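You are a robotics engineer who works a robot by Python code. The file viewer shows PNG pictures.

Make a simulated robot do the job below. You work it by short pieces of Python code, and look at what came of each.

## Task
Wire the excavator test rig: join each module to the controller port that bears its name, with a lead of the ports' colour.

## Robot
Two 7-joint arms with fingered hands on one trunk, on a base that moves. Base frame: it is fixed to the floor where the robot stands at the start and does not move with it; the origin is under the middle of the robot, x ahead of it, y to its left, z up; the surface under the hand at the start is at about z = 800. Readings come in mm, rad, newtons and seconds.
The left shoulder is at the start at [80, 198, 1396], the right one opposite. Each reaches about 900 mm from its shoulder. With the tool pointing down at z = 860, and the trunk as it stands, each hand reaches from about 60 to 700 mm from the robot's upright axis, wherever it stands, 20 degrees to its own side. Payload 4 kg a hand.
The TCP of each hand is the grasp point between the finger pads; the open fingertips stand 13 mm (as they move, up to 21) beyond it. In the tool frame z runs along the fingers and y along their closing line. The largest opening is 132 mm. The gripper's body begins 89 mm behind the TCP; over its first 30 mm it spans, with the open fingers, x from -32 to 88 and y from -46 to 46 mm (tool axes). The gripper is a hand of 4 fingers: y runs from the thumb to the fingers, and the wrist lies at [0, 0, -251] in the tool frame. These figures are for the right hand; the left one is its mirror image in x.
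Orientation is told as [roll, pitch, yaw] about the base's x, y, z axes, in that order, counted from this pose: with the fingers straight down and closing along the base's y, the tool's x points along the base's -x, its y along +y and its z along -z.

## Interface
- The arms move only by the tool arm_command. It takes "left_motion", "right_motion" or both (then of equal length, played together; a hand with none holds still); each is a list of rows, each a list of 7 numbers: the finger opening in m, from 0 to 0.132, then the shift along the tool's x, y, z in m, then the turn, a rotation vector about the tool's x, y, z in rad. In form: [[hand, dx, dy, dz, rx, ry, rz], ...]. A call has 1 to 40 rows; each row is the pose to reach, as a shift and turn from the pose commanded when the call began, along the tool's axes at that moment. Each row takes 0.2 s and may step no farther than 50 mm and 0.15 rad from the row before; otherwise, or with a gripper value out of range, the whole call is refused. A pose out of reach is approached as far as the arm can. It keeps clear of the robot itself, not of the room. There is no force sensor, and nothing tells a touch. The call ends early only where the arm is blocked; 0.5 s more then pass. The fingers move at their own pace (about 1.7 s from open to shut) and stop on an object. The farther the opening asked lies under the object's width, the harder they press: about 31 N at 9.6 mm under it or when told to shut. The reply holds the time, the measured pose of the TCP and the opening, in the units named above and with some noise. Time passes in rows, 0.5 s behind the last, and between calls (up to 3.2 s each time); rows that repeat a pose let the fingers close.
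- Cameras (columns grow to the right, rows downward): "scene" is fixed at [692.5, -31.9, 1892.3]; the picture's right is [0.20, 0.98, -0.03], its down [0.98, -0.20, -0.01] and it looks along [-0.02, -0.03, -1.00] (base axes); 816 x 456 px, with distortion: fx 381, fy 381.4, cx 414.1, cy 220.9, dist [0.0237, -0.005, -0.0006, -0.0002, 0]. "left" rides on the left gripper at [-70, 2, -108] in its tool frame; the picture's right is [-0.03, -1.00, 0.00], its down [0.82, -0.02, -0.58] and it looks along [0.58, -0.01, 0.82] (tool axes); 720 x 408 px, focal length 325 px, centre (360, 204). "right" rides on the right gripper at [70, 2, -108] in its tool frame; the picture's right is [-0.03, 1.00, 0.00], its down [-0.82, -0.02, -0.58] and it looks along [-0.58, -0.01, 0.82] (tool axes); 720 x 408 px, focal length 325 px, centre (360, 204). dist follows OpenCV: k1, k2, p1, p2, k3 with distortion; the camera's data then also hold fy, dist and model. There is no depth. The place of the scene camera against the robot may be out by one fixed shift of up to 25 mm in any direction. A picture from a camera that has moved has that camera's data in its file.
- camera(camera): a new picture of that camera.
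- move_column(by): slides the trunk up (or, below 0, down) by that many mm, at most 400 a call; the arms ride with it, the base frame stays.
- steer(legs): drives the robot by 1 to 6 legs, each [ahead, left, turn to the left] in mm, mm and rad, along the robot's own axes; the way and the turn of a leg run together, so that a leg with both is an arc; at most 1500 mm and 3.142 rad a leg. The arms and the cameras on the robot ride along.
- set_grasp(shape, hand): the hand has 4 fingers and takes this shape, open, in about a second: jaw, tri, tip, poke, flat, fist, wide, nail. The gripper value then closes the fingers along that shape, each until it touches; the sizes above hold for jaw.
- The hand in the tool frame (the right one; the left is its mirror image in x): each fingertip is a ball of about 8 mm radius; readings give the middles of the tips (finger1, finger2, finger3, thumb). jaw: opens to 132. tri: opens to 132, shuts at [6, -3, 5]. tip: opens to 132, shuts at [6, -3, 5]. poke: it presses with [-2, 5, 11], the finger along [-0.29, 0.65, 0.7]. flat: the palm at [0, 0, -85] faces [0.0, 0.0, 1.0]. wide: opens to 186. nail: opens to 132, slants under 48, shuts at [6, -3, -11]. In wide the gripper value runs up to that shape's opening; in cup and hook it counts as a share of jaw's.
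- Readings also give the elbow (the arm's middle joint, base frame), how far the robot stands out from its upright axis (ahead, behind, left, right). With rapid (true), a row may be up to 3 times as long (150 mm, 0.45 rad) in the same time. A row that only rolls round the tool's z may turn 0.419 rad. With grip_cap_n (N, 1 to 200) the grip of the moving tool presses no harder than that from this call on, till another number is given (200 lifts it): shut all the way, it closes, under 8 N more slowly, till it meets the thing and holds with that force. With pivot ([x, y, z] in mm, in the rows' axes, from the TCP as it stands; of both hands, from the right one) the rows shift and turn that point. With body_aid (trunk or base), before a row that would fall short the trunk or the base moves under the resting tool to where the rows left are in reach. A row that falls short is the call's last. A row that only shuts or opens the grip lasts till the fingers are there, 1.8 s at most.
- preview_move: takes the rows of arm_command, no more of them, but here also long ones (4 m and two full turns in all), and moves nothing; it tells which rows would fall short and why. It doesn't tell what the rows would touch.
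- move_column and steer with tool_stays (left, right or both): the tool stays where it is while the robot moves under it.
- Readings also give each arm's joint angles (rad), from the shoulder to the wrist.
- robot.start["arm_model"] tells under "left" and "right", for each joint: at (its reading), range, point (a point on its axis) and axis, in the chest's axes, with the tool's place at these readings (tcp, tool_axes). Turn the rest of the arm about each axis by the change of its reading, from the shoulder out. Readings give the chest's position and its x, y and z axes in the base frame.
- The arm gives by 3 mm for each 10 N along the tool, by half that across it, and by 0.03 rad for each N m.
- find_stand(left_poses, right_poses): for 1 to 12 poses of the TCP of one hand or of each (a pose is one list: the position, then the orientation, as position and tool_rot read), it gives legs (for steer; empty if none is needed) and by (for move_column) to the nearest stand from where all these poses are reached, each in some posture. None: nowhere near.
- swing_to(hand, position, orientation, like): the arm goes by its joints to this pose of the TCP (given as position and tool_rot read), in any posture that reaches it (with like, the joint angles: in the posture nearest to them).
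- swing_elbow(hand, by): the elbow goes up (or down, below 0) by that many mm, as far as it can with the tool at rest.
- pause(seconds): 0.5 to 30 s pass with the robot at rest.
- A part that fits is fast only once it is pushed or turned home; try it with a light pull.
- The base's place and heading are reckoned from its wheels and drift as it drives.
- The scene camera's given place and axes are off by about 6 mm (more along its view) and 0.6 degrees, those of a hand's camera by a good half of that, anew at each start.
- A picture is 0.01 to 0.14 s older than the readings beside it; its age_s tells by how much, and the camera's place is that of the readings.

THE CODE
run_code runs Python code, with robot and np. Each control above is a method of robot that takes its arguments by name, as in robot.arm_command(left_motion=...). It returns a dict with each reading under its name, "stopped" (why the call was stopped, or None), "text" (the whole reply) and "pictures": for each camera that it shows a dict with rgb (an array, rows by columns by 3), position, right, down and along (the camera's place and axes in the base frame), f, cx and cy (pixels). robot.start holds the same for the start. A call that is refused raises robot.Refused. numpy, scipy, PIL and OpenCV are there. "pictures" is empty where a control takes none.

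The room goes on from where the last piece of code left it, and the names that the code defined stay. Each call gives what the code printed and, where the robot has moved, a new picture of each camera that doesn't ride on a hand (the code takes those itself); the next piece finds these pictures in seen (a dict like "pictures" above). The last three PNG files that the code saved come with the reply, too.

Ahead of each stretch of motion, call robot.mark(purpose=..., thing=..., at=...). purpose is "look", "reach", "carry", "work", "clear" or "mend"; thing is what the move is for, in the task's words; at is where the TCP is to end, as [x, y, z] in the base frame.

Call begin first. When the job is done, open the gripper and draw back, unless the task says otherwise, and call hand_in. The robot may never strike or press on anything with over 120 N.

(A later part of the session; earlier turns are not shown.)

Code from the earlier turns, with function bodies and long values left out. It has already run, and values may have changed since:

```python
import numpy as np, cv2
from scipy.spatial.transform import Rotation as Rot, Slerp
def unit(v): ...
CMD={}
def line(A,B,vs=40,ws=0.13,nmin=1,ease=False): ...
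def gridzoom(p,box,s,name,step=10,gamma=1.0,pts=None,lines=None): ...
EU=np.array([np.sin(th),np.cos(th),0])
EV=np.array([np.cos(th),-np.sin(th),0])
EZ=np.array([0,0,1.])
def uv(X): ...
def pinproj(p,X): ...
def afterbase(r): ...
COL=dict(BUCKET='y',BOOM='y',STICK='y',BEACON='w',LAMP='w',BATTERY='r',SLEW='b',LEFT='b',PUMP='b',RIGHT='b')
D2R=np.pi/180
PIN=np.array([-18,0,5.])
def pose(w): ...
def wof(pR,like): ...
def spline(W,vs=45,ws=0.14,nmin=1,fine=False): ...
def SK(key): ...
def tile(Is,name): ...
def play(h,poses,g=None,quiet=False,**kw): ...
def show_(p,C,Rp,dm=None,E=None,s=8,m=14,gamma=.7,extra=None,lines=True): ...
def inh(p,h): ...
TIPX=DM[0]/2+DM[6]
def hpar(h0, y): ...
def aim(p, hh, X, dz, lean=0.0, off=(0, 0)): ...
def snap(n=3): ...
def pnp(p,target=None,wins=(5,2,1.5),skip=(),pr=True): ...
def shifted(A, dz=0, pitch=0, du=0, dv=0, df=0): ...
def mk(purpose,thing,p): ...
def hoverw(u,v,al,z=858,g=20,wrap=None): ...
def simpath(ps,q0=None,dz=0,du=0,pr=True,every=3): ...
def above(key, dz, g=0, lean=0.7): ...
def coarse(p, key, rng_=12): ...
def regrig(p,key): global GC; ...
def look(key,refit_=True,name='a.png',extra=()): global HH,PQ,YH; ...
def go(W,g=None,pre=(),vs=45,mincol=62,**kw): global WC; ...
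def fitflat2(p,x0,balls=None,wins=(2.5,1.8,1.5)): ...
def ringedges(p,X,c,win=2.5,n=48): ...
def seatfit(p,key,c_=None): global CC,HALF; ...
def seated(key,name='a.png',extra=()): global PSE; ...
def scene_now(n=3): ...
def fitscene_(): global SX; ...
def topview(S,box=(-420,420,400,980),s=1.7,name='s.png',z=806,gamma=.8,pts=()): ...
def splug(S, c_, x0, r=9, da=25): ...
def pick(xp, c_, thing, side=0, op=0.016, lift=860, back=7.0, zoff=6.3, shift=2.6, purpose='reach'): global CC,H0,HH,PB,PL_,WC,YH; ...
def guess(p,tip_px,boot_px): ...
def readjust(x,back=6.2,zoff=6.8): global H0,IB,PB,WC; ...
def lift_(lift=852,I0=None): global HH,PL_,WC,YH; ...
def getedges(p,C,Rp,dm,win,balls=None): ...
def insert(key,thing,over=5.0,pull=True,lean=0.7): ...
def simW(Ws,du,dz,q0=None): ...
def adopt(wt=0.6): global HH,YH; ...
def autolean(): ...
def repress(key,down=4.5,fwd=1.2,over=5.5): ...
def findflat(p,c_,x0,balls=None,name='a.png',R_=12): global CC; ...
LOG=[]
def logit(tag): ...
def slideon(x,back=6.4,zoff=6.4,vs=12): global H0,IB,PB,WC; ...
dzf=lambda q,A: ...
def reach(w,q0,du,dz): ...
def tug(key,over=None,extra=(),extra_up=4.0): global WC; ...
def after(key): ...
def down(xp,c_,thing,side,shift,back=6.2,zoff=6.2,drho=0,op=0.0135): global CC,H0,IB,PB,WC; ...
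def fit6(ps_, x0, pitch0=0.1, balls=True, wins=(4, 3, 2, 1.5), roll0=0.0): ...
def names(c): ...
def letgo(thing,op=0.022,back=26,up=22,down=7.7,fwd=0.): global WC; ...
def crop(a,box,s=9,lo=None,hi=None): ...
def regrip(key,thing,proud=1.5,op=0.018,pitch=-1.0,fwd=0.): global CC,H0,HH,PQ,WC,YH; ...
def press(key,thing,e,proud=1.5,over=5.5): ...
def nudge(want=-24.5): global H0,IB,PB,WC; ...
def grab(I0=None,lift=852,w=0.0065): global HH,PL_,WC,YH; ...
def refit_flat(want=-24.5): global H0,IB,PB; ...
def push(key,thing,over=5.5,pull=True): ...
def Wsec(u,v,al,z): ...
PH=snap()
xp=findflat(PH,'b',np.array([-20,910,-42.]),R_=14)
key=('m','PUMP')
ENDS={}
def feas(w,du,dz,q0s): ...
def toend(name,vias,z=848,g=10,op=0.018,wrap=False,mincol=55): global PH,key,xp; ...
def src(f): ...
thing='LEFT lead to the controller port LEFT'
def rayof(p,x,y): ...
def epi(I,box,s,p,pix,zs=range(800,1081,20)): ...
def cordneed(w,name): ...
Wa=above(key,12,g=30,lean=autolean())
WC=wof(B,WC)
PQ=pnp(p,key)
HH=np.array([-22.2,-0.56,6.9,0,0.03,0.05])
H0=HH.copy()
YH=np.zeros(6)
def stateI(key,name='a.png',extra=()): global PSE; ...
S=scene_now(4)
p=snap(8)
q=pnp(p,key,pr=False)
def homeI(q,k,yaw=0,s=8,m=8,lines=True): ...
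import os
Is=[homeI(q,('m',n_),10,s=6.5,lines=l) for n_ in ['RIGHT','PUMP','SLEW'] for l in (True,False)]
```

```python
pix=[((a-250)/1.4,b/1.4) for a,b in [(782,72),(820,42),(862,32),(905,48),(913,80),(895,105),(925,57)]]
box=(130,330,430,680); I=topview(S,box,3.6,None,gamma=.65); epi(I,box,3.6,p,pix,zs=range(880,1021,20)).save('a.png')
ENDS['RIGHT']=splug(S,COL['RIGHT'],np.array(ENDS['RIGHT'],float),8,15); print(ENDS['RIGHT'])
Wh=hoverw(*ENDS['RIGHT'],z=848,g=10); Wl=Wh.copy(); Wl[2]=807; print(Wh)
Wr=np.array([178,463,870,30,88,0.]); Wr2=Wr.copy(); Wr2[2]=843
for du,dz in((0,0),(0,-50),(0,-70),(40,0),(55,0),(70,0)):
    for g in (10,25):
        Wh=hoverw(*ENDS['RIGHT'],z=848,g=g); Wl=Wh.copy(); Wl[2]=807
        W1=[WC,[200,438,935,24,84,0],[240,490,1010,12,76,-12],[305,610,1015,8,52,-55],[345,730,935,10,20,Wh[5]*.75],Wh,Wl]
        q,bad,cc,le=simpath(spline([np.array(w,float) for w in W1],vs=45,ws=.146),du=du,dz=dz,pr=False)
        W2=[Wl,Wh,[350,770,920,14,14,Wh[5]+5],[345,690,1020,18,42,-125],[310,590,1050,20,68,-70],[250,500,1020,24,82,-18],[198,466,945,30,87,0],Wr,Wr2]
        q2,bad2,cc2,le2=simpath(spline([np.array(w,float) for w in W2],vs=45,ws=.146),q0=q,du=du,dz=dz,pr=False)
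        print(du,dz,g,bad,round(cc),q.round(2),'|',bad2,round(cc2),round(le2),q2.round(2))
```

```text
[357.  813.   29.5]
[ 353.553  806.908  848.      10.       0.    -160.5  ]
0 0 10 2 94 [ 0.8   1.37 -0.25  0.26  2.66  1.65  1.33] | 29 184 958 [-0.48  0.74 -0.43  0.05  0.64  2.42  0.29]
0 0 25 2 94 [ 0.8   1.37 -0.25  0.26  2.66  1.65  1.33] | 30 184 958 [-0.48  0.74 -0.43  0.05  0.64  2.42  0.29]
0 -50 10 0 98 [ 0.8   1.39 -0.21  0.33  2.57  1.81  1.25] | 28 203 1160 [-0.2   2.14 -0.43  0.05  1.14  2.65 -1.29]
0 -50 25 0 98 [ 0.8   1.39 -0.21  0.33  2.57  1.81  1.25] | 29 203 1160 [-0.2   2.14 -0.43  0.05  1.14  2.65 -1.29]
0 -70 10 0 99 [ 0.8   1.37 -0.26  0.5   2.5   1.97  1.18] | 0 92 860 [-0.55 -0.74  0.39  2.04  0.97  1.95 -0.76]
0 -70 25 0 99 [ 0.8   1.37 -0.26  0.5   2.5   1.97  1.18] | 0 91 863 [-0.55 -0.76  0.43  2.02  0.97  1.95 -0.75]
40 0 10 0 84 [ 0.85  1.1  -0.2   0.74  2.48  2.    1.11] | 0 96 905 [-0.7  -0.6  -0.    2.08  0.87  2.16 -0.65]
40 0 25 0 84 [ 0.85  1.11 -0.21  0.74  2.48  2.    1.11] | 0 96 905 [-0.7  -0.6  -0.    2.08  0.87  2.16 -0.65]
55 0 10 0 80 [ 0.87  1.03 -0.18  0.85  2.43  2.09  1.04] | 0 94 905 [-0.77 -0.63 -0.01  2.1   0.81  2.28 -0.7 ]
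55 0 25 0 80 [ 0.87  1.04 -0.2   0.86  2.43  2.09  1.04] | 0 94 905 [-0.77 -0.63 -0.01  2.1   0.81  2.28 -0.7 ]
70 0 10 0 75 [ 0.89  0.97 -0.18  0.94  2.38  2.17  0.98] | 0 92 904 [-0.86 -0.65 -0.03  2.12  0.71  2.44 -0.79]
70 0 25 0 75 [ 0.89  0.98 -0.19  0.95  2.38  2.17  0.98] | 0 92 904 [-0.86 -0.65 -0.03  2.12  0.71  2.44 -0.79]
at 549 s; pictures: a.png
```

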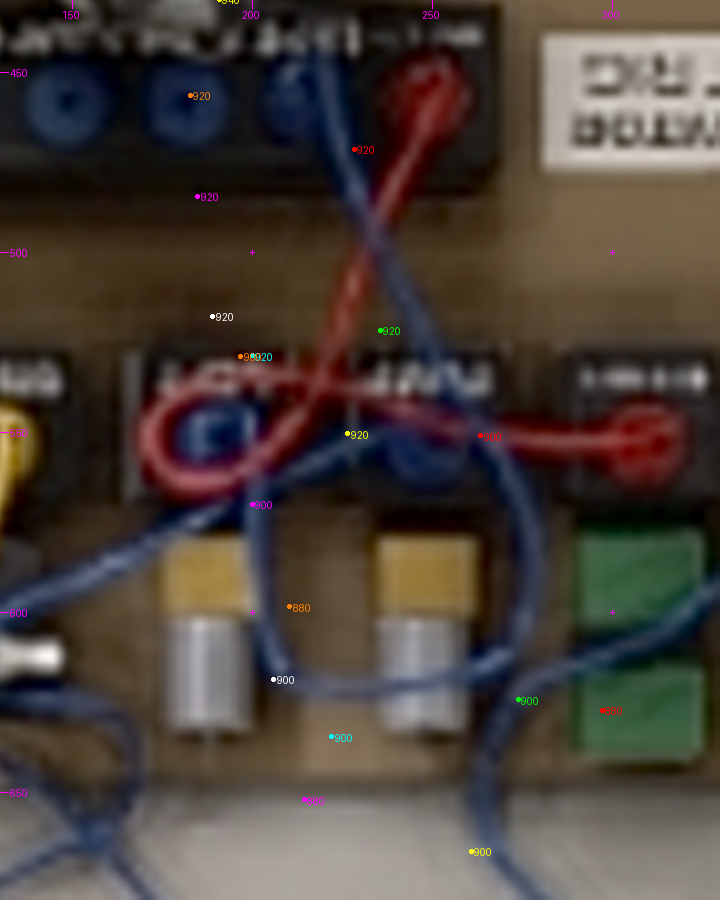

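```python
def toend2(name,vias,drive,z=852,g=10,op=0.018,wrap=False,mincol=55):
    global PH,xp,key,WC
    x0=ENDS[name]; c=COL[name]; Wh=hoverw(*x0,z=z,g=g,wrap=wrap); r=Wh[5]; r0=WC[5]; W0=Wh.copy(); W0[0]-=drive
    path=[list(v[:5])+[r0+(r-r0)*v[5]] for v in vias]+[W0]
    mk('reach','free end of the %s lead'%name,pose(Wh)[0]); go(path,op,mincol=mincol)
    afterbase(robot.steer(legs=[[drive,0,0]])); WC=wof(CMD['right'],WC); key=('c',name)
    PH=snap(); xp=findflat(PH,c,x0,R_=10)
toend2('RIGHT',[[198,438,925,24,84,0],[222,490,985,12,74,.1],[270,610,985,8,48,.4],[300,730,920,10,18,.78]],45)
print(xp,WC); gridzoom(PH,(0,0,720,408),1.8,'a.png',step=0,gamma=.75)
```

```text
t 554.7 pinch [307.9 808.2 851.4] err [-0.6  1.3 -0.6] [-0.002  0.002  0.002] q [0.862, 1.037, -0.082, 0.836, 2.337, 2.248, 0.96] zc 1232.7 p1 [ 16.5   5.  -17.1   5.7] p2 [ 17.7 -17.2]
base uv [-127.781  133.736] psi 89.94688391223123 stopped None out [542.0, 275.0, 333.0, 713.0]
R [345.973 793.75  855.   ] L [179.084  50.111 855.7  ]
right t 556.2 pos [847.0, 179.8, 855.0] rot [0.0, 0.002, 0.311] w 18.3 stopped None
  q [0.862, 1.035, -0.08, 0.838, 2.337, 2.248, 0.96] chest [106.5, -150.8, 1231.7] tips [[17.7, 17.7, 6.6], [-18.0, 16.5, 5.0], [-18.1, -17.1, 5.7], [17.2, -17.2, 5.3]]
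plug [356.2 812.1  27.4] edges [104, 32, 21, 12, 6] res 0.40 OK
[356.213 812.071  27.432] [ 354.801  809.426  849.964   10.      -0.108 -160.615]
at 556 s; pictures: scene, a.png
```

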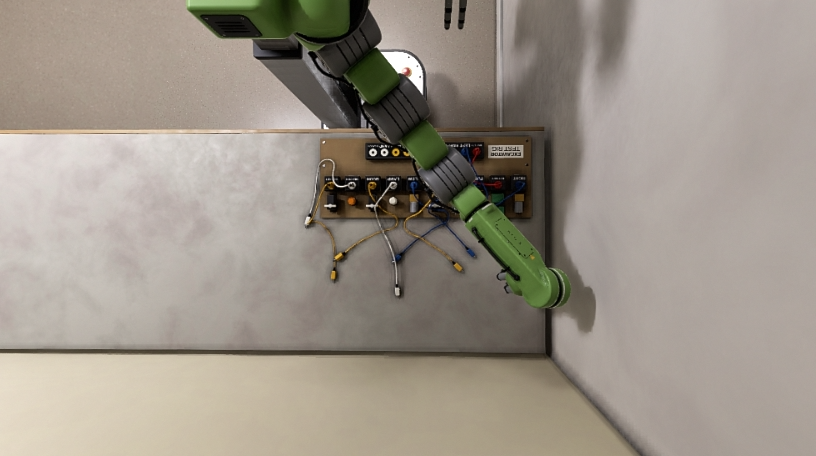

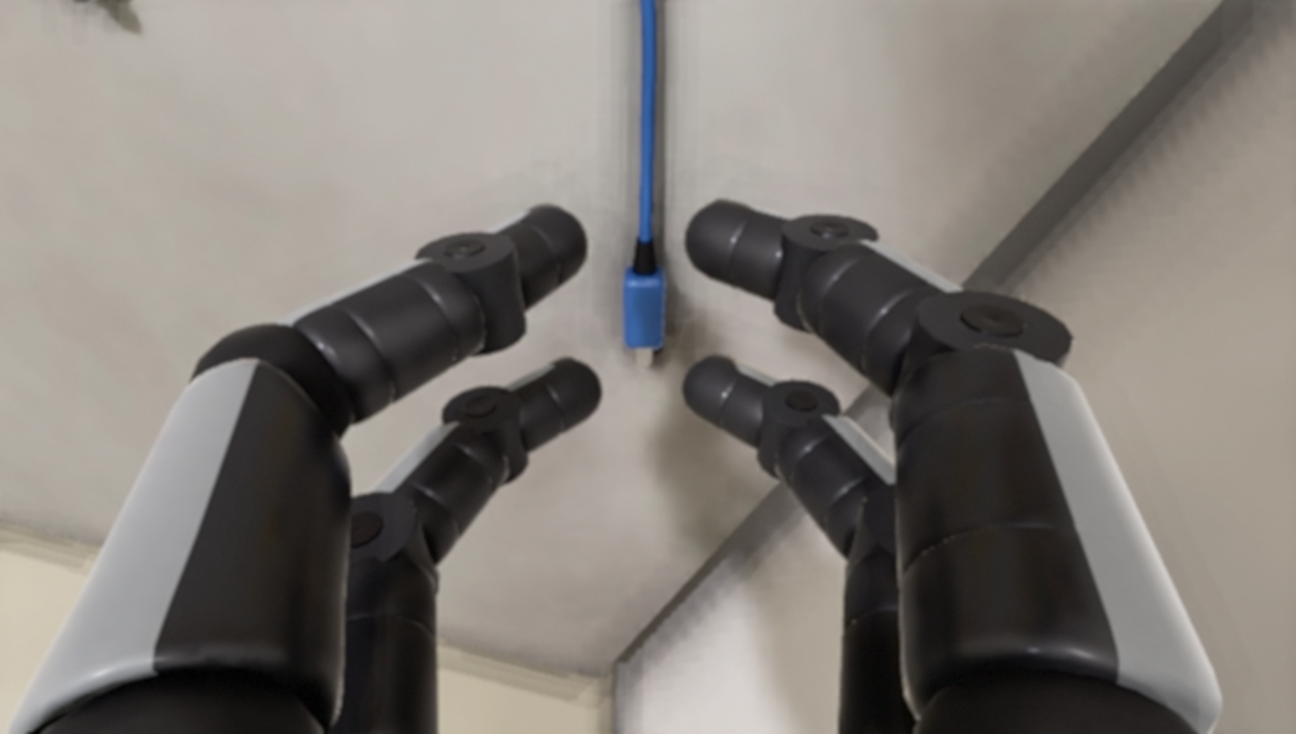

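```python
pick(xp,COL['RIGHT'],'free end of the RIGHT lead',side=0,back=5.4,zoff=6.0,lift=845)
```

```text
t 558.6 pinch [353.  805.9 810. ] err [-0.8 -1.4  3.1] [-0.     0.004  0.001] q [0.859, 1.04, -0.136, 0.775, 2.442, 2.073, 1.1] zc 1232.5 p1 [ 14.7   4.5 -14.4   4.8] p2 [ 15.4 -14.6]
on table [355.8 812.7  27.2] H0 [-24.7  -0.5   7.7] 0.2 zfit 8.5
t 560.9 pinch [353.5 806.2 846.1] err [-0.2 -1.1  1.2] [-0.002  0.004  0.001] q [0.859, 1.018, -0.072, 0.84, 2.34, 2.244, 0.997] zc 1232.5 p1 [ 10.8   4.9 -10.1   4.4] p2 [ 6.1 -6.7]
in hand [-0.31  0.33 -0.12] [-0.1  2.9  0.3] [53, 30, 11, 12, 6]
at 561 s; pictures: scene, a.png
```

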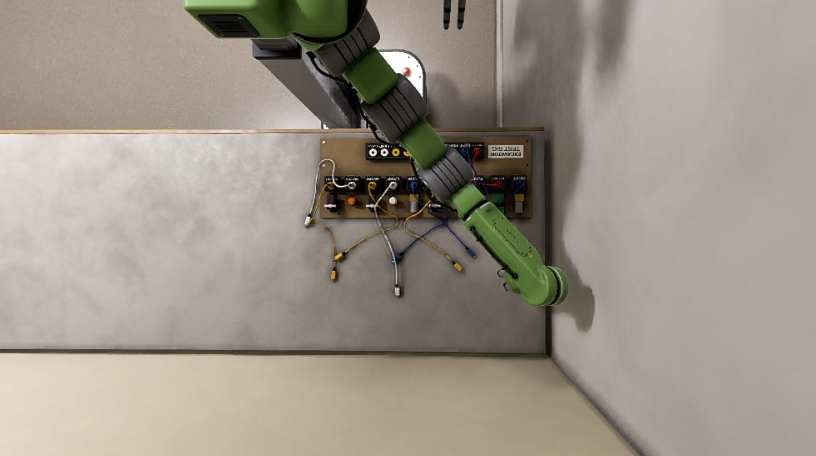

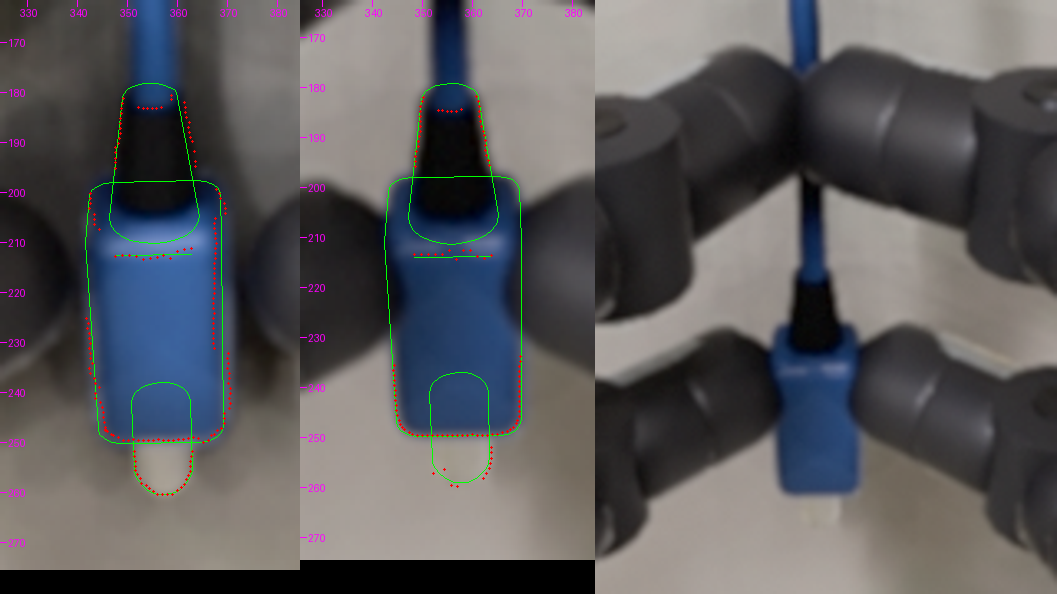

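```python
def carry(W,name,vs=30,dz=14,reg=False):
    global thing,Wa
    thing='%s lead to the controller port %s'%(name,name); Wa=above(key,dz,g=30,lean=autolean())
    W=[list(w) for w in W]+[[Wa[0]+7,Wa[1]+2,955,30,Wa[4]-1,0],[Wa[0],Wa[1],905,30,Wa[4],0],Wa]
    ps=spline([WC]+[np.array(w,float) for w in W],vs=vs,ws=.146); q,bad,cc,le=simpath(ps,pr=False); print(bad,round(cc),round(le),[cordneed(w,name)[0] for w in W])
    if bad or cc<55: simpath(ps); raise RuntimeError('path')
    mk('carry',thing,pose(Wa)[0]); go(W,vs=vs,mincol=55)
    if reg: regrig(snap(),key)
    return look(key)
e=carry([[354,785,925,14,14,-156],[352,720,1045,18,44,-130],[320,610,1075,20,68,-72],[245,510,1025,24,82,-18]],'RIGHT',reg=True)
```

```text
0 82 917 [279, 289, 322, 325, 315, 301, 293]
t 568.2 pinch [179.6 460.2 875.9] err [ 1.1 -1.8  1.7] [-0.001  0.002 -0.   ] q [-0.73, -0.794, 0.302, 2.051, 0.833, 2.224, -0.77] zc 1230.3 p1 [ 10.8   4.9 -10.1   4.4] p2 [ 4.8 -6.8]
rig moved [ 0. -1.] GC [ 2.223 -1.854 -0.004]
pnp d [0.02 0.11 2.14] rot [ 0.001  0.009 -0.   ] {'mSLEW': (40, np.float64(-0.1)), 'mLEFT': (20, np.float64(-0.06)), 'mPUMP': (30, np.float64(0.01)), 'mRIGHT': (23, np.float64(-0.02)), 'cSLEW': (48, np.float64(-0.18)), 'cRIGHT': (48, np.float64(-0.19)), 'cLEFT': (20, np.float64(-0.11))} med 0.10
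refit [-0.11  0.22 -0.05] [0.5 4.5 0.9] tip moves [ 0.33 -0.43  0.84]
tip-socket [ 0.71 -1.52 17.76] axis [ 0.4 -0.6]
at 568 s; pictures: scene, a.png
```

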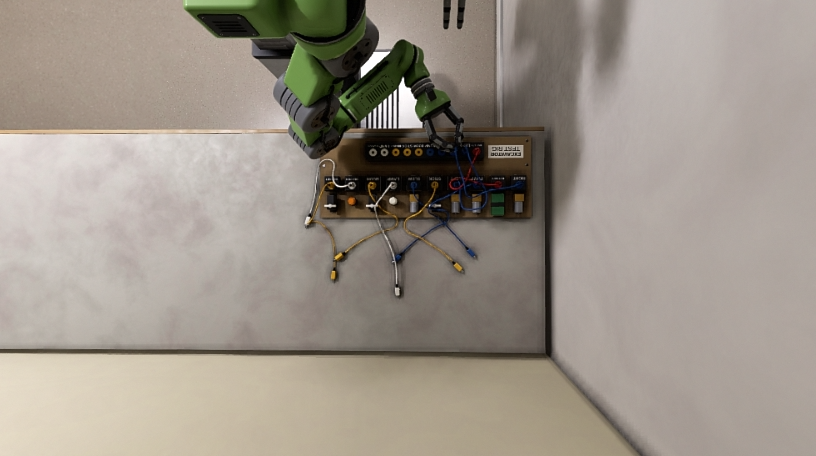

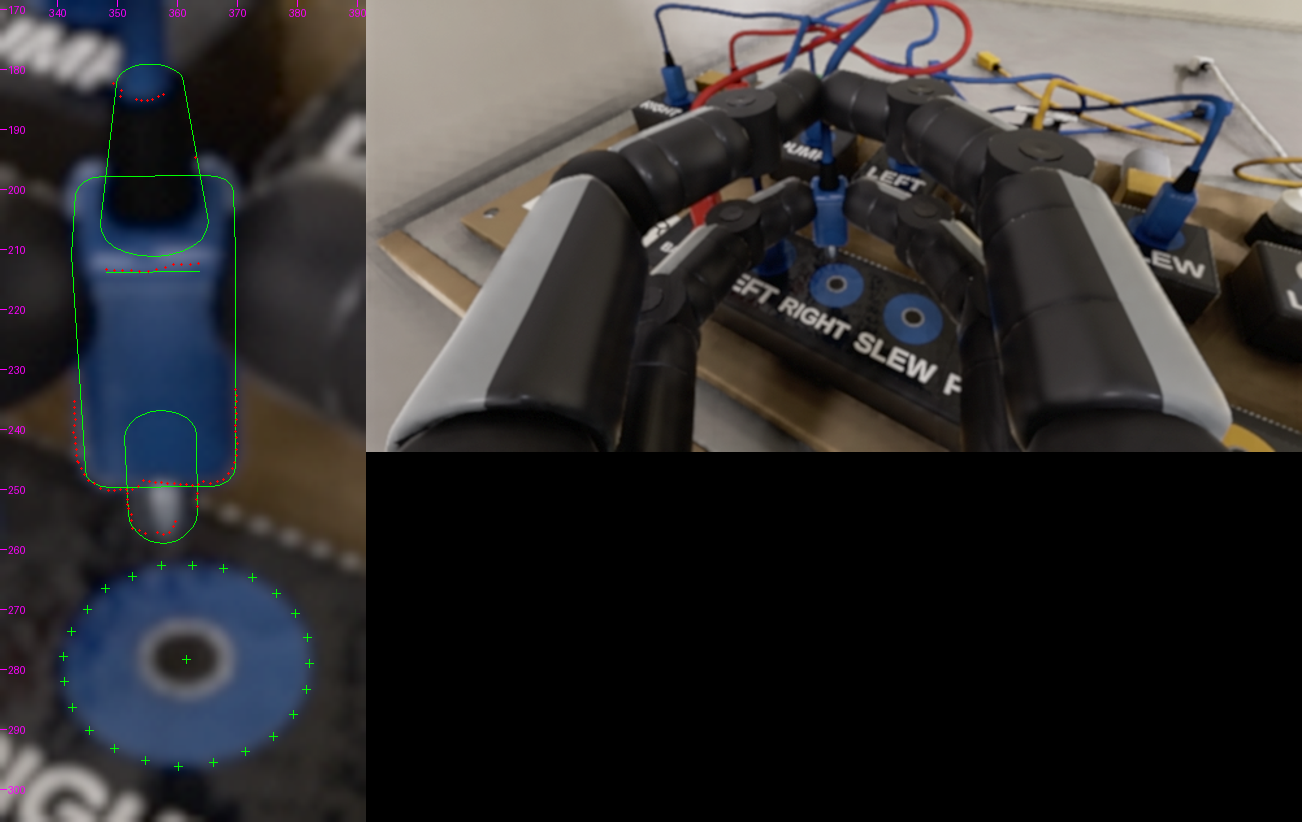

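```python
def insert2(key,thing,over=5.5,lean=0.7,ff=(0,0)):
    global I_pre
    play('right',line(CMD['right'],aim(PQ,HH,SK(key),2.5,lean=lean),vs=8,ws=0.03))
    e=look(key,False,None); C,Rp=inh(PQ,HH); I_pre=show_(PQ,C,Rp,None,None,s=5,m=14,extra=pinproj(PQ,SK(key)),lines=False)
    if np.hypot(*e[:2])>2.0 or not 0.3<e[2]<5.5: I_pre.save('a.png'); raise RuntimeError('look again')
    A=shifted(CMD['right'],0,0,-e[0],-e[1]); D=e[2]+9.2+over; tv=uv(Rp[:,0])[:2]*(TIPX-18-HH[0])*.8+np.array(ff)
    mk('work',thing,shifted(A,-D)[0])
    first=[shifted(A,-max(e[2]-1.5,0))] if np.hypot(*e[:2])>0.6 else []
    ps=first+[shifted(A,-D*t,pp,*(tv*np.clip((D*t-e[2]-2.5)/5,0,1))) for t,pp in ((.2,0),(.38,.1),(.52,.3),(.66,.6),(.8,.9),(.91,1.1),(1,1.2))]
    play('right',ps,0.002,grip_cap_n=200)
    return stateI(key,extra=[I_pre])
adopt(0.3); co=insert2(key,thing,lean=autolean())
```

```text
t 569.1 pinch [179.  461.4 861.6] err [ 1.1 -2.   2.7] [-0.005  0.003  0.003] q [-0.724, -0.778, 0.283, 2.011, 0.846, 2.213, -0.737] zc 1230.3 p1 [ 10.8   4.9 -10.1   4.4] p2 [ 4.8 -6.8]
pnp d [-0.13 -0.04  0.94] rot [0.001 0.003 0.001] {'mSLEW': (39, np.float64(-0.12)), 'cSTICK': (18, np.float64(-0.19)), 'cSLEW': (38, np.float64(-0.18)), 'cRIGHT': (40, np.float64(-0.19)), 'cBATTERY': (21, np.float64(-0.04))} med 0.11
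tip-socket [ 0.02 -0.01  2.37] axis [0.3 0.3]
t 571.0 pinch [178.1 461.  850.4] err [-0.  -2.5  8.6] [0.006 0.006 0.005] q [-0.717, -0.77, 0.271, 1.993, 0.887, 2.185, -0.693] zc 1229.6 p1 [  9.3   5.1 -10.1   4.4] p2 [ 3.6 -4.1]
tip if no slip [-0.11 -0.76 -9.02] centre off [-0.06 -0.48 -0.12] pinch off [-1.58 -2.49 18.44]  boot -0.15 front 1.30
at 571 s; pictures: scene, a.png
```

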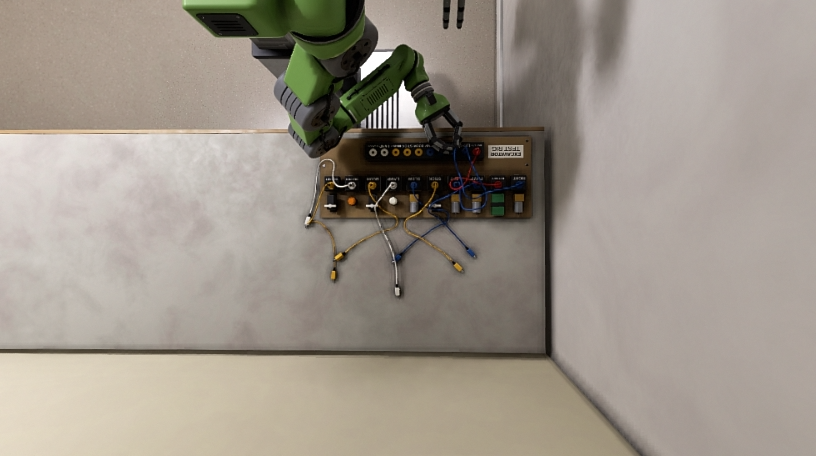

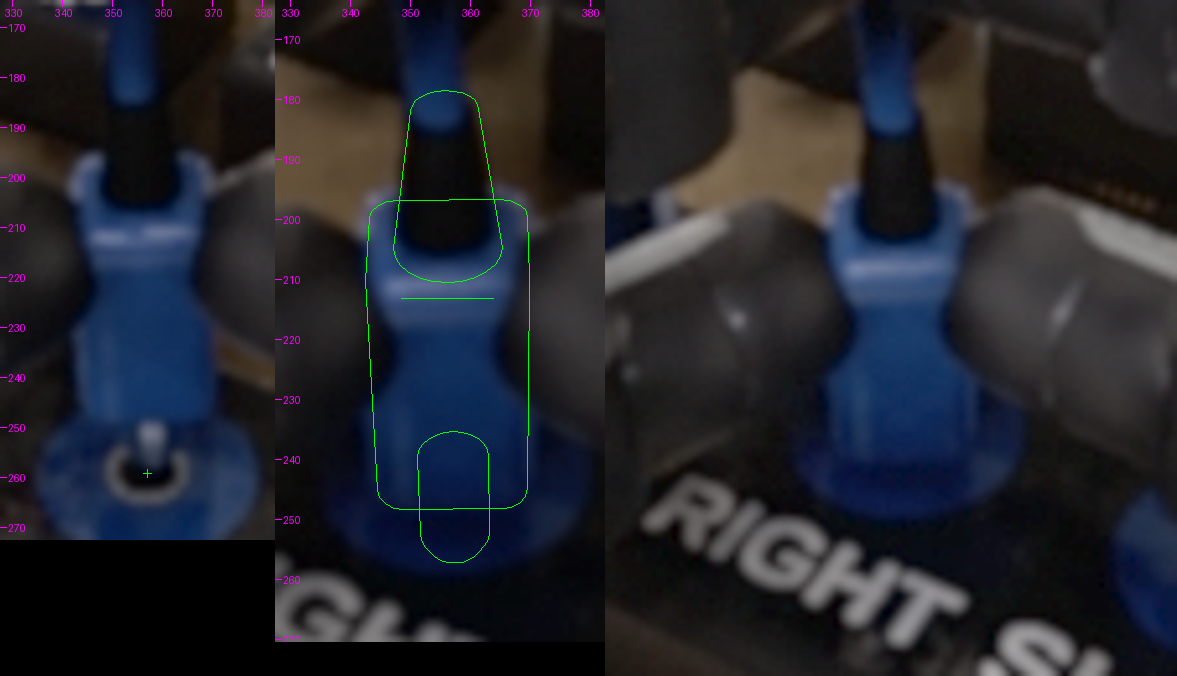

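```python
def finish(key,thing,op=0.018,down=8):
    tug(key); q=seatfit(PSE,key)[0]; C,Rp=inh(q,HH); zt=uv(C+Rp[:,0]*TIPX-SK(key))[2]; It=homeI(q,key,30,s=5,m=12)
    if zt>-7.0: raise RuntimeError('check the hold')
    letgo(thing,op=op,fwd=0,down=down); I=after(key); p=snap(4); S_=scene_now(4)
    tile([It,I,gridzoom(p,(0,0,720,408),1.4,None,step=0,gamma=.7)],'a.png'); topview(S_,(-280,440,400,900),1.8,'s.png'); return S_
S=finish(key,thing)
```

```text
t 572.1 pinch [179.2 463.7 852.2] err [1.3 0.3 1.2] [-0.    -0.006  0.002] q [-0.716, -0.78, 0.279, 2.011, 0.894, 2.187, -0.712] zc 1230.1 p1 [ 10.4   4.8 -11.2   5.9] p2 [ 4.3 -5.8]
hand: tip if no slip [-0.05  0.12 -6.92]  boot 0.60 front 2.80 rings 6
push gave 5.7, pull gives -1.4
Traceback (most recent call last):
  File "code237", line 6, in <module>
    S=finish(key,thing)
  File "code237", line 3, in finish
    if zt>-7.0: raise RuntimeError('check the hold')
                ^^^^^^^^^^^^^^^^^^^^^^^^^^^^^^^^^^^^
RuntimeError: check the hold
at 572 s; pictures: scene, a.png
```

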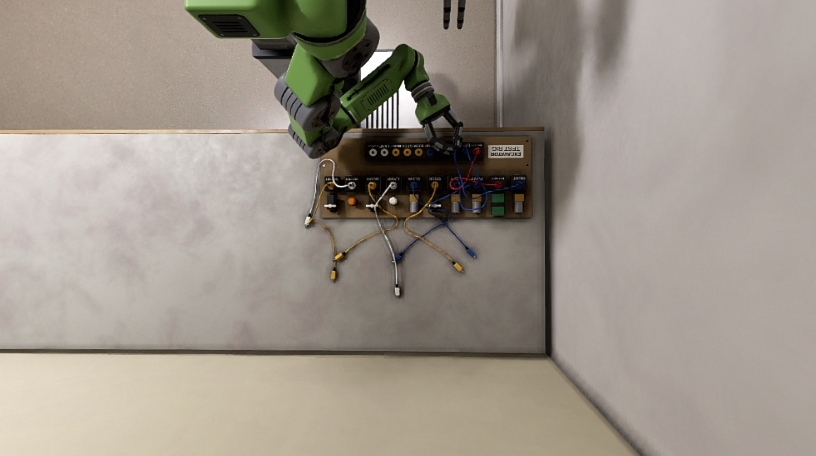

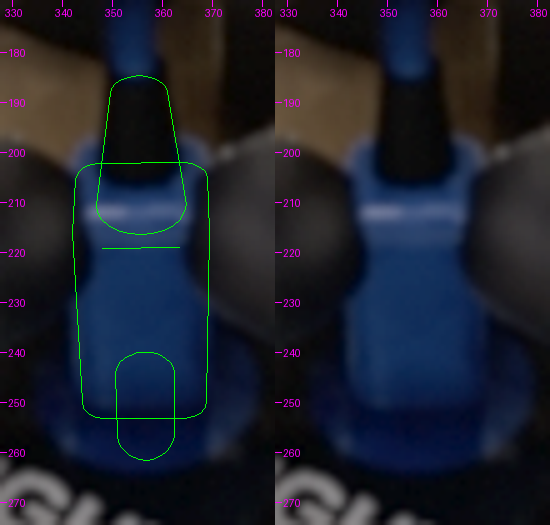

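```python
def rotabout(A,X,pitch):
    # pitch the hand down (+) or up (-) about the point X
    p,R=A; Rr=R@Rot.from_rotvec([0,-pitch*D2R,0]).as_matrix()@R.T; return X+Rr@(p-X),Rr@R
q=seatfit(PSE,key)[0]; off=CMD['right'][0]-q['tool'][0]
X=SK(key)-EZ*4+off; A=CMD['right']; print(wof(A,WC))
A1=rotabout(shifted(A,-1.5),X,-4.3); print(wof(A1,WC))
HH=hpar(H0,YH*[1,1,1,1,0,1]+np.array([0,0,0,0,YH[4]-4.3*D2R,0])); print(HH)
mk('mend',thing,shifted(A1,-8)[0])
play('right',[rotabout(shifted(A,-1.0),X,-2.2),A1]+[shifted(A1,-8.2*t,pp) for t,pp in((.25,.1),(.5,.4),(.75,.7),(1,1.0))],0.002,grip_cap_n=200)
co=stateI(key)
```

```text
[177.958 463.441 851.029  29.911  85.766   1.226]
[177.091 461.948 849.344  30.003  90.065   1.223]
[-24.974  -0.394   7.497   0.001  -0.016   0.018]
t 573.8 pinch [177.5 460.7 850.7] err [ 0.2 -1.4  9.5] [0.003 0.012 0.005] q [-0.737, -0.749, 0.257, 1.941, 0.81, 2.225, -0.682] zc 1229.0 p1 [ 10.    5.4 -11.    5.2] p2 [ 2.9 -3.9]
tip if no slip [-0.69 -2.07 -9.07] centre off [-0.53 -1.6  -0.17] pinch off [-2.01 -3.56 18.43]  boot -0.53 front 1.30
at 574 s; pictures: scene, a.png
```

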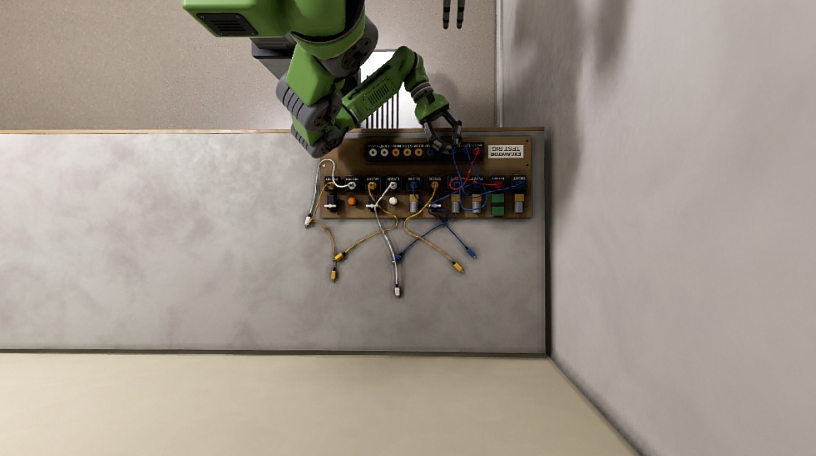

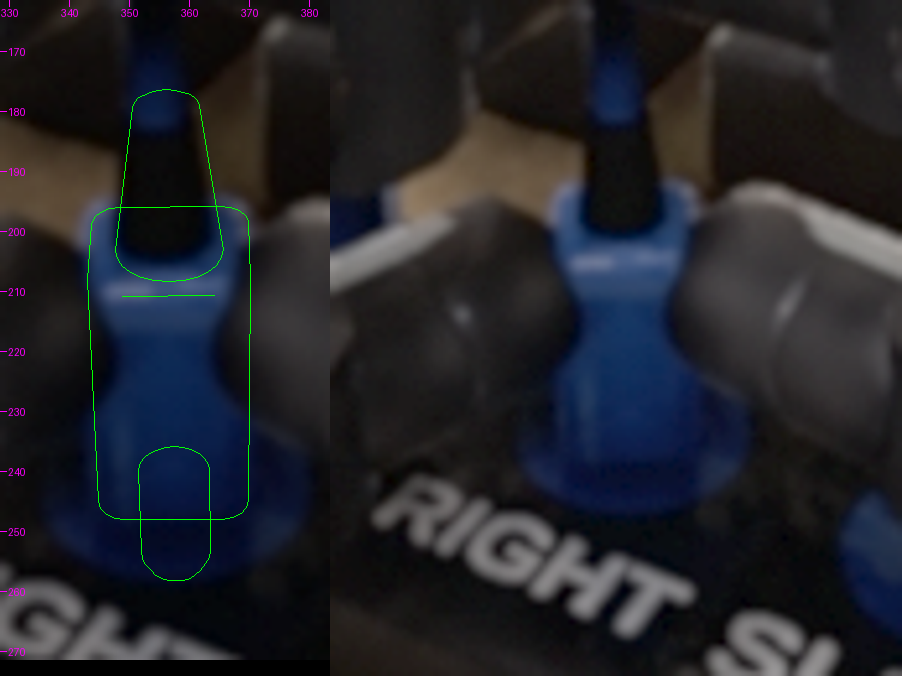

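```python
tug(key)
```

```text
t 574.8 pinch [178.2 461.1 852.3] err [ 1.1 -0.8  1.3] [-0.002 -0.003  0.003] q [-0.742, -0.761, 0.267, 1.962, 0.812, 2.238, -0.707] zc 1229.0 p1 [ 10.1   5.9 -11.6   6.7] p2 [ 3.1 -5.1]
hand: tip if no slip [-1.36 -1.42 -7.19]  boot 1.22 front 2.30 rings 6
push gave 6.4, pull gives -1.6
at 575 s; pictures: scene, a.png
```

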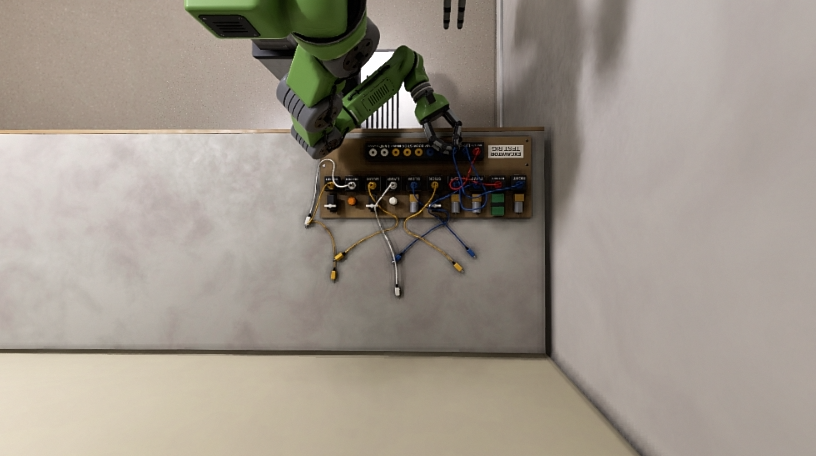

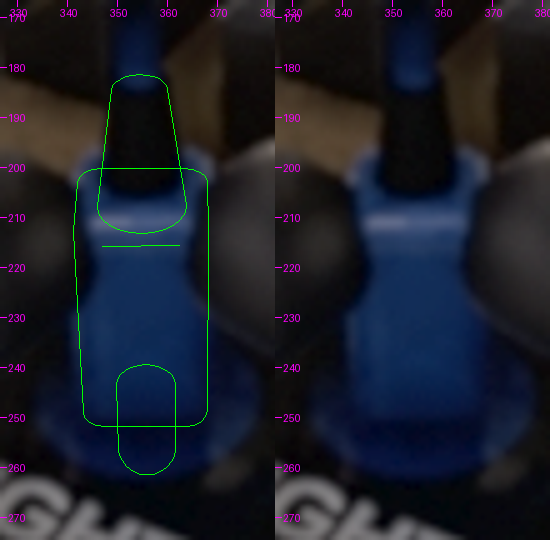

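```python
print(len(LOG),[ (l[0] if isinstance(l[0],(str,tuple)) else type(l[0])) for l in LOG]); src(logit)
P_pull=PSE
A=shifted(CMD['right'],-1.6); play('right',[A,A],0.016,grip_cap_n=200)
P_free=snap(8); q=seatfit(P_free,key)[0]; print('free give ref',dzf(q,CMD['right']),'aim ref',dzf(PQ,PQ['cmd']))
qq=seatfit(P_pull,key)[0]
tile([homeI(qq,key,30,s=7,m=10),homeI(q,key,30,s=7,m=10),homeI(q,key,30,s=7,m=10,lines=False)],'a.png')
```

```text
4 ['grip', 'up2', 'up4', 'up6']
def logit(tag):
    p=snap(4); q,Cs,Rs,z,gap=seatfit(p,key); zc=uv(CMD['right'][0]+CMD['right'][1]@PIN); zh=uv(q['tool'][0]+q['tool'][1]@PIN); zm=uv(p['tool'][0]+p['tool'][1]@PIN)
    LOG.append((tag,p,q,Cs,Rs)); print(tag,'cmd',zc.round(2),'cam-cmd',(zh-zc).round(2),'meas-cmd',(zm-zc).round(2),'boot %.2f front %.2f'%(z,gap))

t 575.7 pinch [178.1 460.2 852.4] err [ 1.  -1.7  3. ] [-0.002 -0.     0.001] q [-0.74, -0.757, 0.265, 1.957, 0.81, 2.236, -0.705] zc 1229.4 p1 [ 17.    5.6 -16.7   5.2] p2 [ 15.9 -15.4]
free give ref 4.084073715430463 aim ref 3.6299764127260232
at 576 s; pictures: scene, a.png
```

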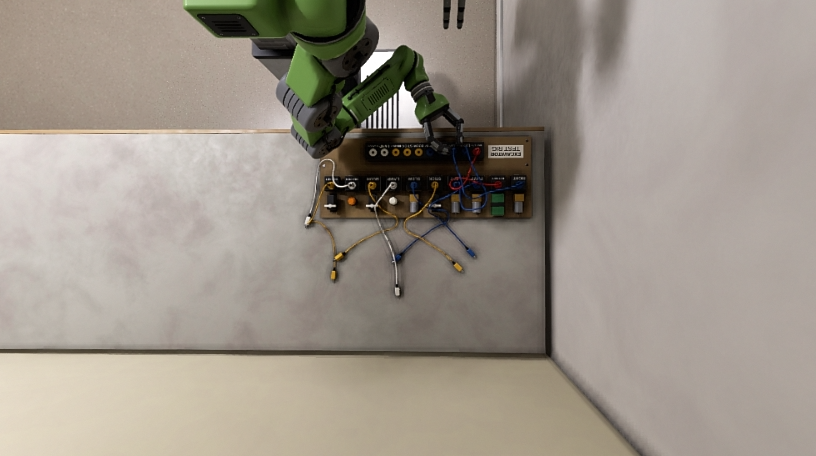

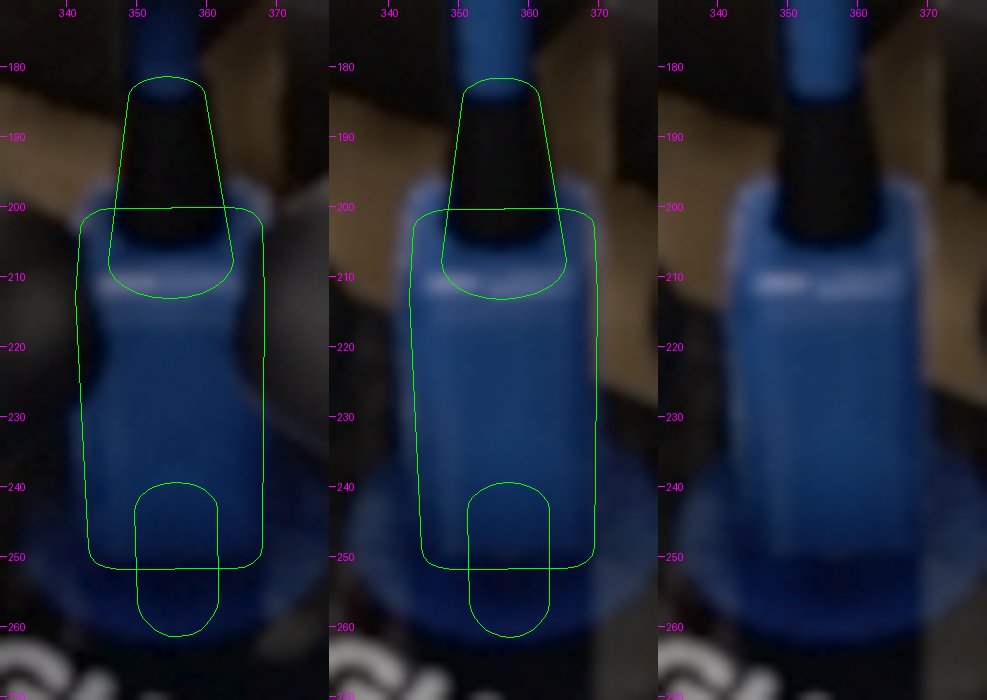

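```python
Is=[]
for tag,p_,q_,Cs,Rs in LOG:
    pT,RT=q_['tool']; A_=p_['cmd']; print(tag,'cmd',uv(A_[0]+A_[1]@PIN).round(2),'cam',uv(pT+RT@PIN).round(2),'give',round(dzf(q_,A_),2),uv(Cs).round(1),p_['tips'][1:3].round(1).tolist() if 'tips' in p_ else '')
    Is.append(show_(q_,Cs,Rs,None,None,s=7,m=10))
tile(Is,'a.png')
```

```text
grip cmd [-48.58 556.54 851.66] cam [-48.79 556.23 852.11] give 0.45 [-47.6 556.6 844. ] 
up2 cmd [-48.58 556.54 853.66] cam [-49.37 555.89 852.34] give -1.32 [-47.6 556.6 844. ] 
up4 cmd [-48.58 556.54 855.66] cam [-48.92 555.95 853.02] give -2.64 [-47.6 556.6 844. ] 
up6 cmd [-48.58 556.54 857.66] cam [-48.53 555.42 857.81] give 0.15 [-47.6 556.6 844. ]
at 576 s; pictures: a.png
```

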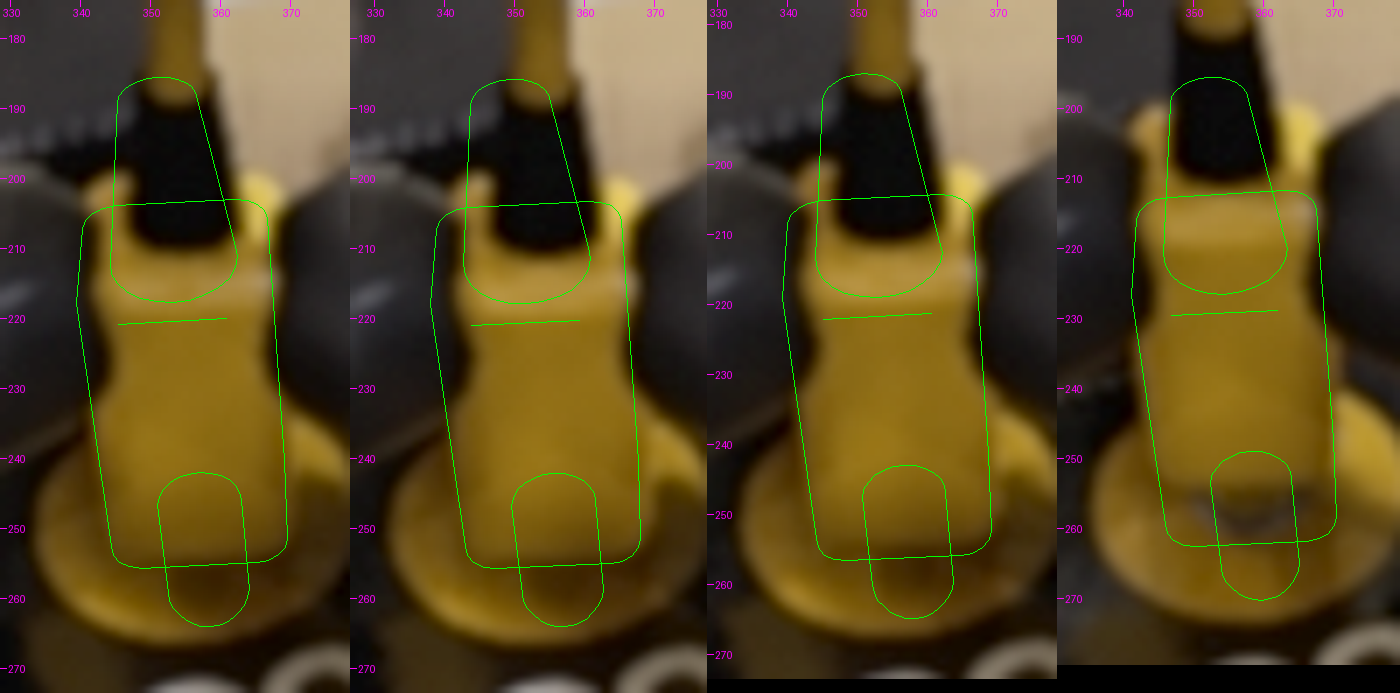

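```python
q=seatfit(P_free,key)[0]; PQ=q; pT,RT=q['tool']; f_=unit([RT[0,2],RT[1,2],0])
tgt=SK(key)+EZ*(TIPX-8.9+1.8+5.4)-f_*1.2; e=uv(pT+RT@PIN-tgt); print(e)
yv=unit(RT[:,1]*[1,1,0]); Rs=np.stack([-EZ,yv,np.cross(-EZ,yv)],1)
A=shifted(CMD['right'],-e[2],2.0,-e[0],-e[1]); mk('work',thing,shifted(A,-7)[0])
play('right',[A,A],0.002,grip_cap_n=12,quiet=True)
play('right',[shifted(A,-7.2*t,pp) for t,pp in((.1,0),(.4,.3),(.7,.6),(1,.9))],0.002,grip_cap_n=200)
HH=np.array([-23.4,-0.3,6.2,0,0.03,0]); co=stateI(key)
```

```text
[-1.459 -2.323  1.981]
t 577.6 pinch [180.  462.2 849.1] err [ 1.3 -2.2  8.8] [0.    0.014 0.003] q [-0.712, -0.761, 0.269, 1.974, 0.876, 2.182, -0.684] zc 1230.3 p1 [ 11.5   5.2 -10.    4. ] p2 [ 4.2 -1.9]
tip if no slip [-0.25 -1.37 -9.29] centre off [ 0.32 -1.09 -0.4 ] pinch off [-0.3  -1.77 16.67]  boot -0.65 front 1.05
at 578 s; pictures: scene, a.png
```

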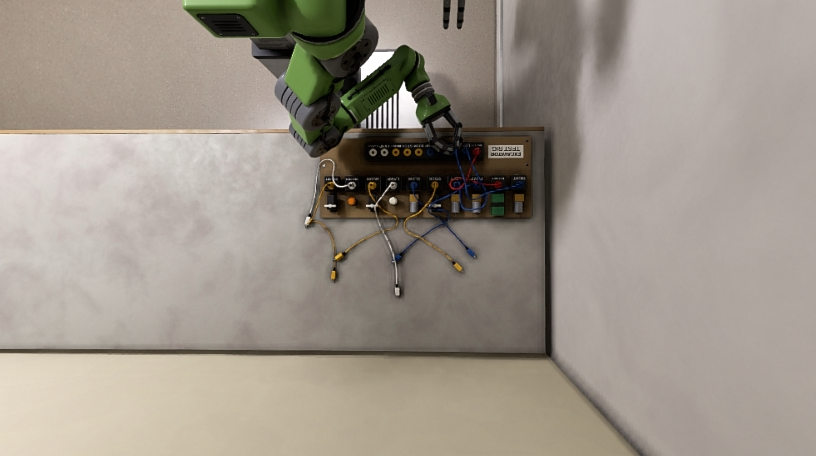

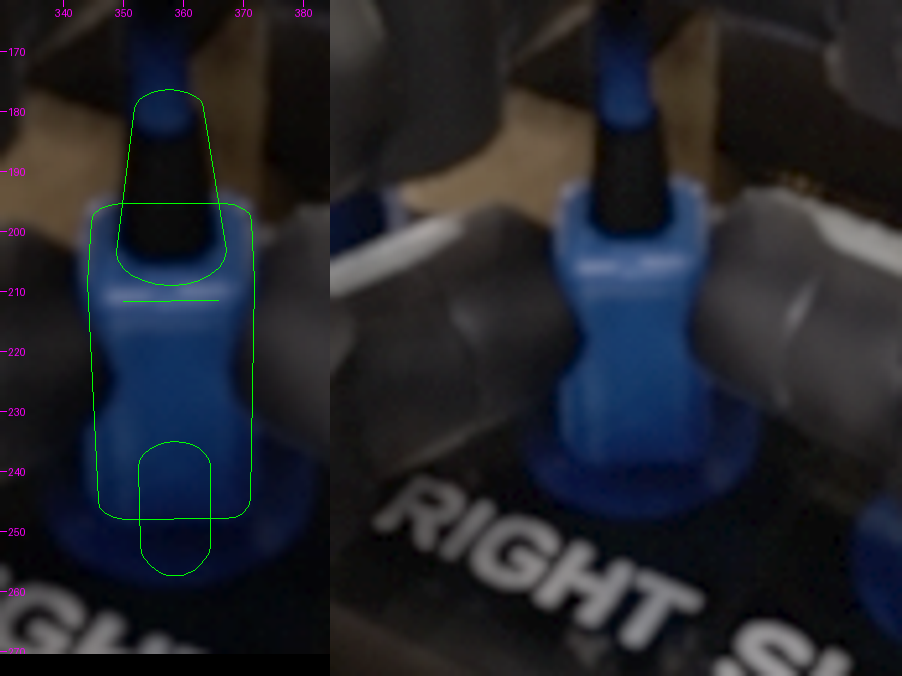

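```python
def release(thing,op=0.018,back=26,up=22,ease=3.5):
    global WC
    N=shifted(CMD['right'],ease); E=shifted(N,up,1.5,df=-back); mk('clear',thing,E[0])
    play('right',[N],op,quiet=True,grip_cap_n=200)
    play('right',[shifted(N,up*.25,.5,df=-back*.4),E],op); WC=wof(E,[0,0,0,0,90,0])
def check(key):
    p=snap(6); q=seatfit(p,key)[0]; I=after(key); S_=scene_now(4)
    tile([homeI(q,key,30,s=7,m=10),homeI(q,key,30,s=7,m=10,lines=False),gridzoom(p,(0,0,720,408),1.4,None,step=0,gamma=.7)],'a.png'); topview(S_,(-280,440,400,900),1.8,'s.png'); return S_
release(thing); S=check(key)
```

```text
t 579.6 pinch [166.4 440.  867.5] err [ 0.8 -1.7  1.8] [-0.003 -0.001  0.002] q [-0.88, -0.801, 0.346, 2.028, 0.693, 2.491, -0.963] zc 1229.4 p1 [ 17.7   5.2 -17.    6.2] p2 [ 17.  -17.2]
free plug: boot -0.11 front 1.55
at 580 s; pictures: scene, a.png, s.png
```

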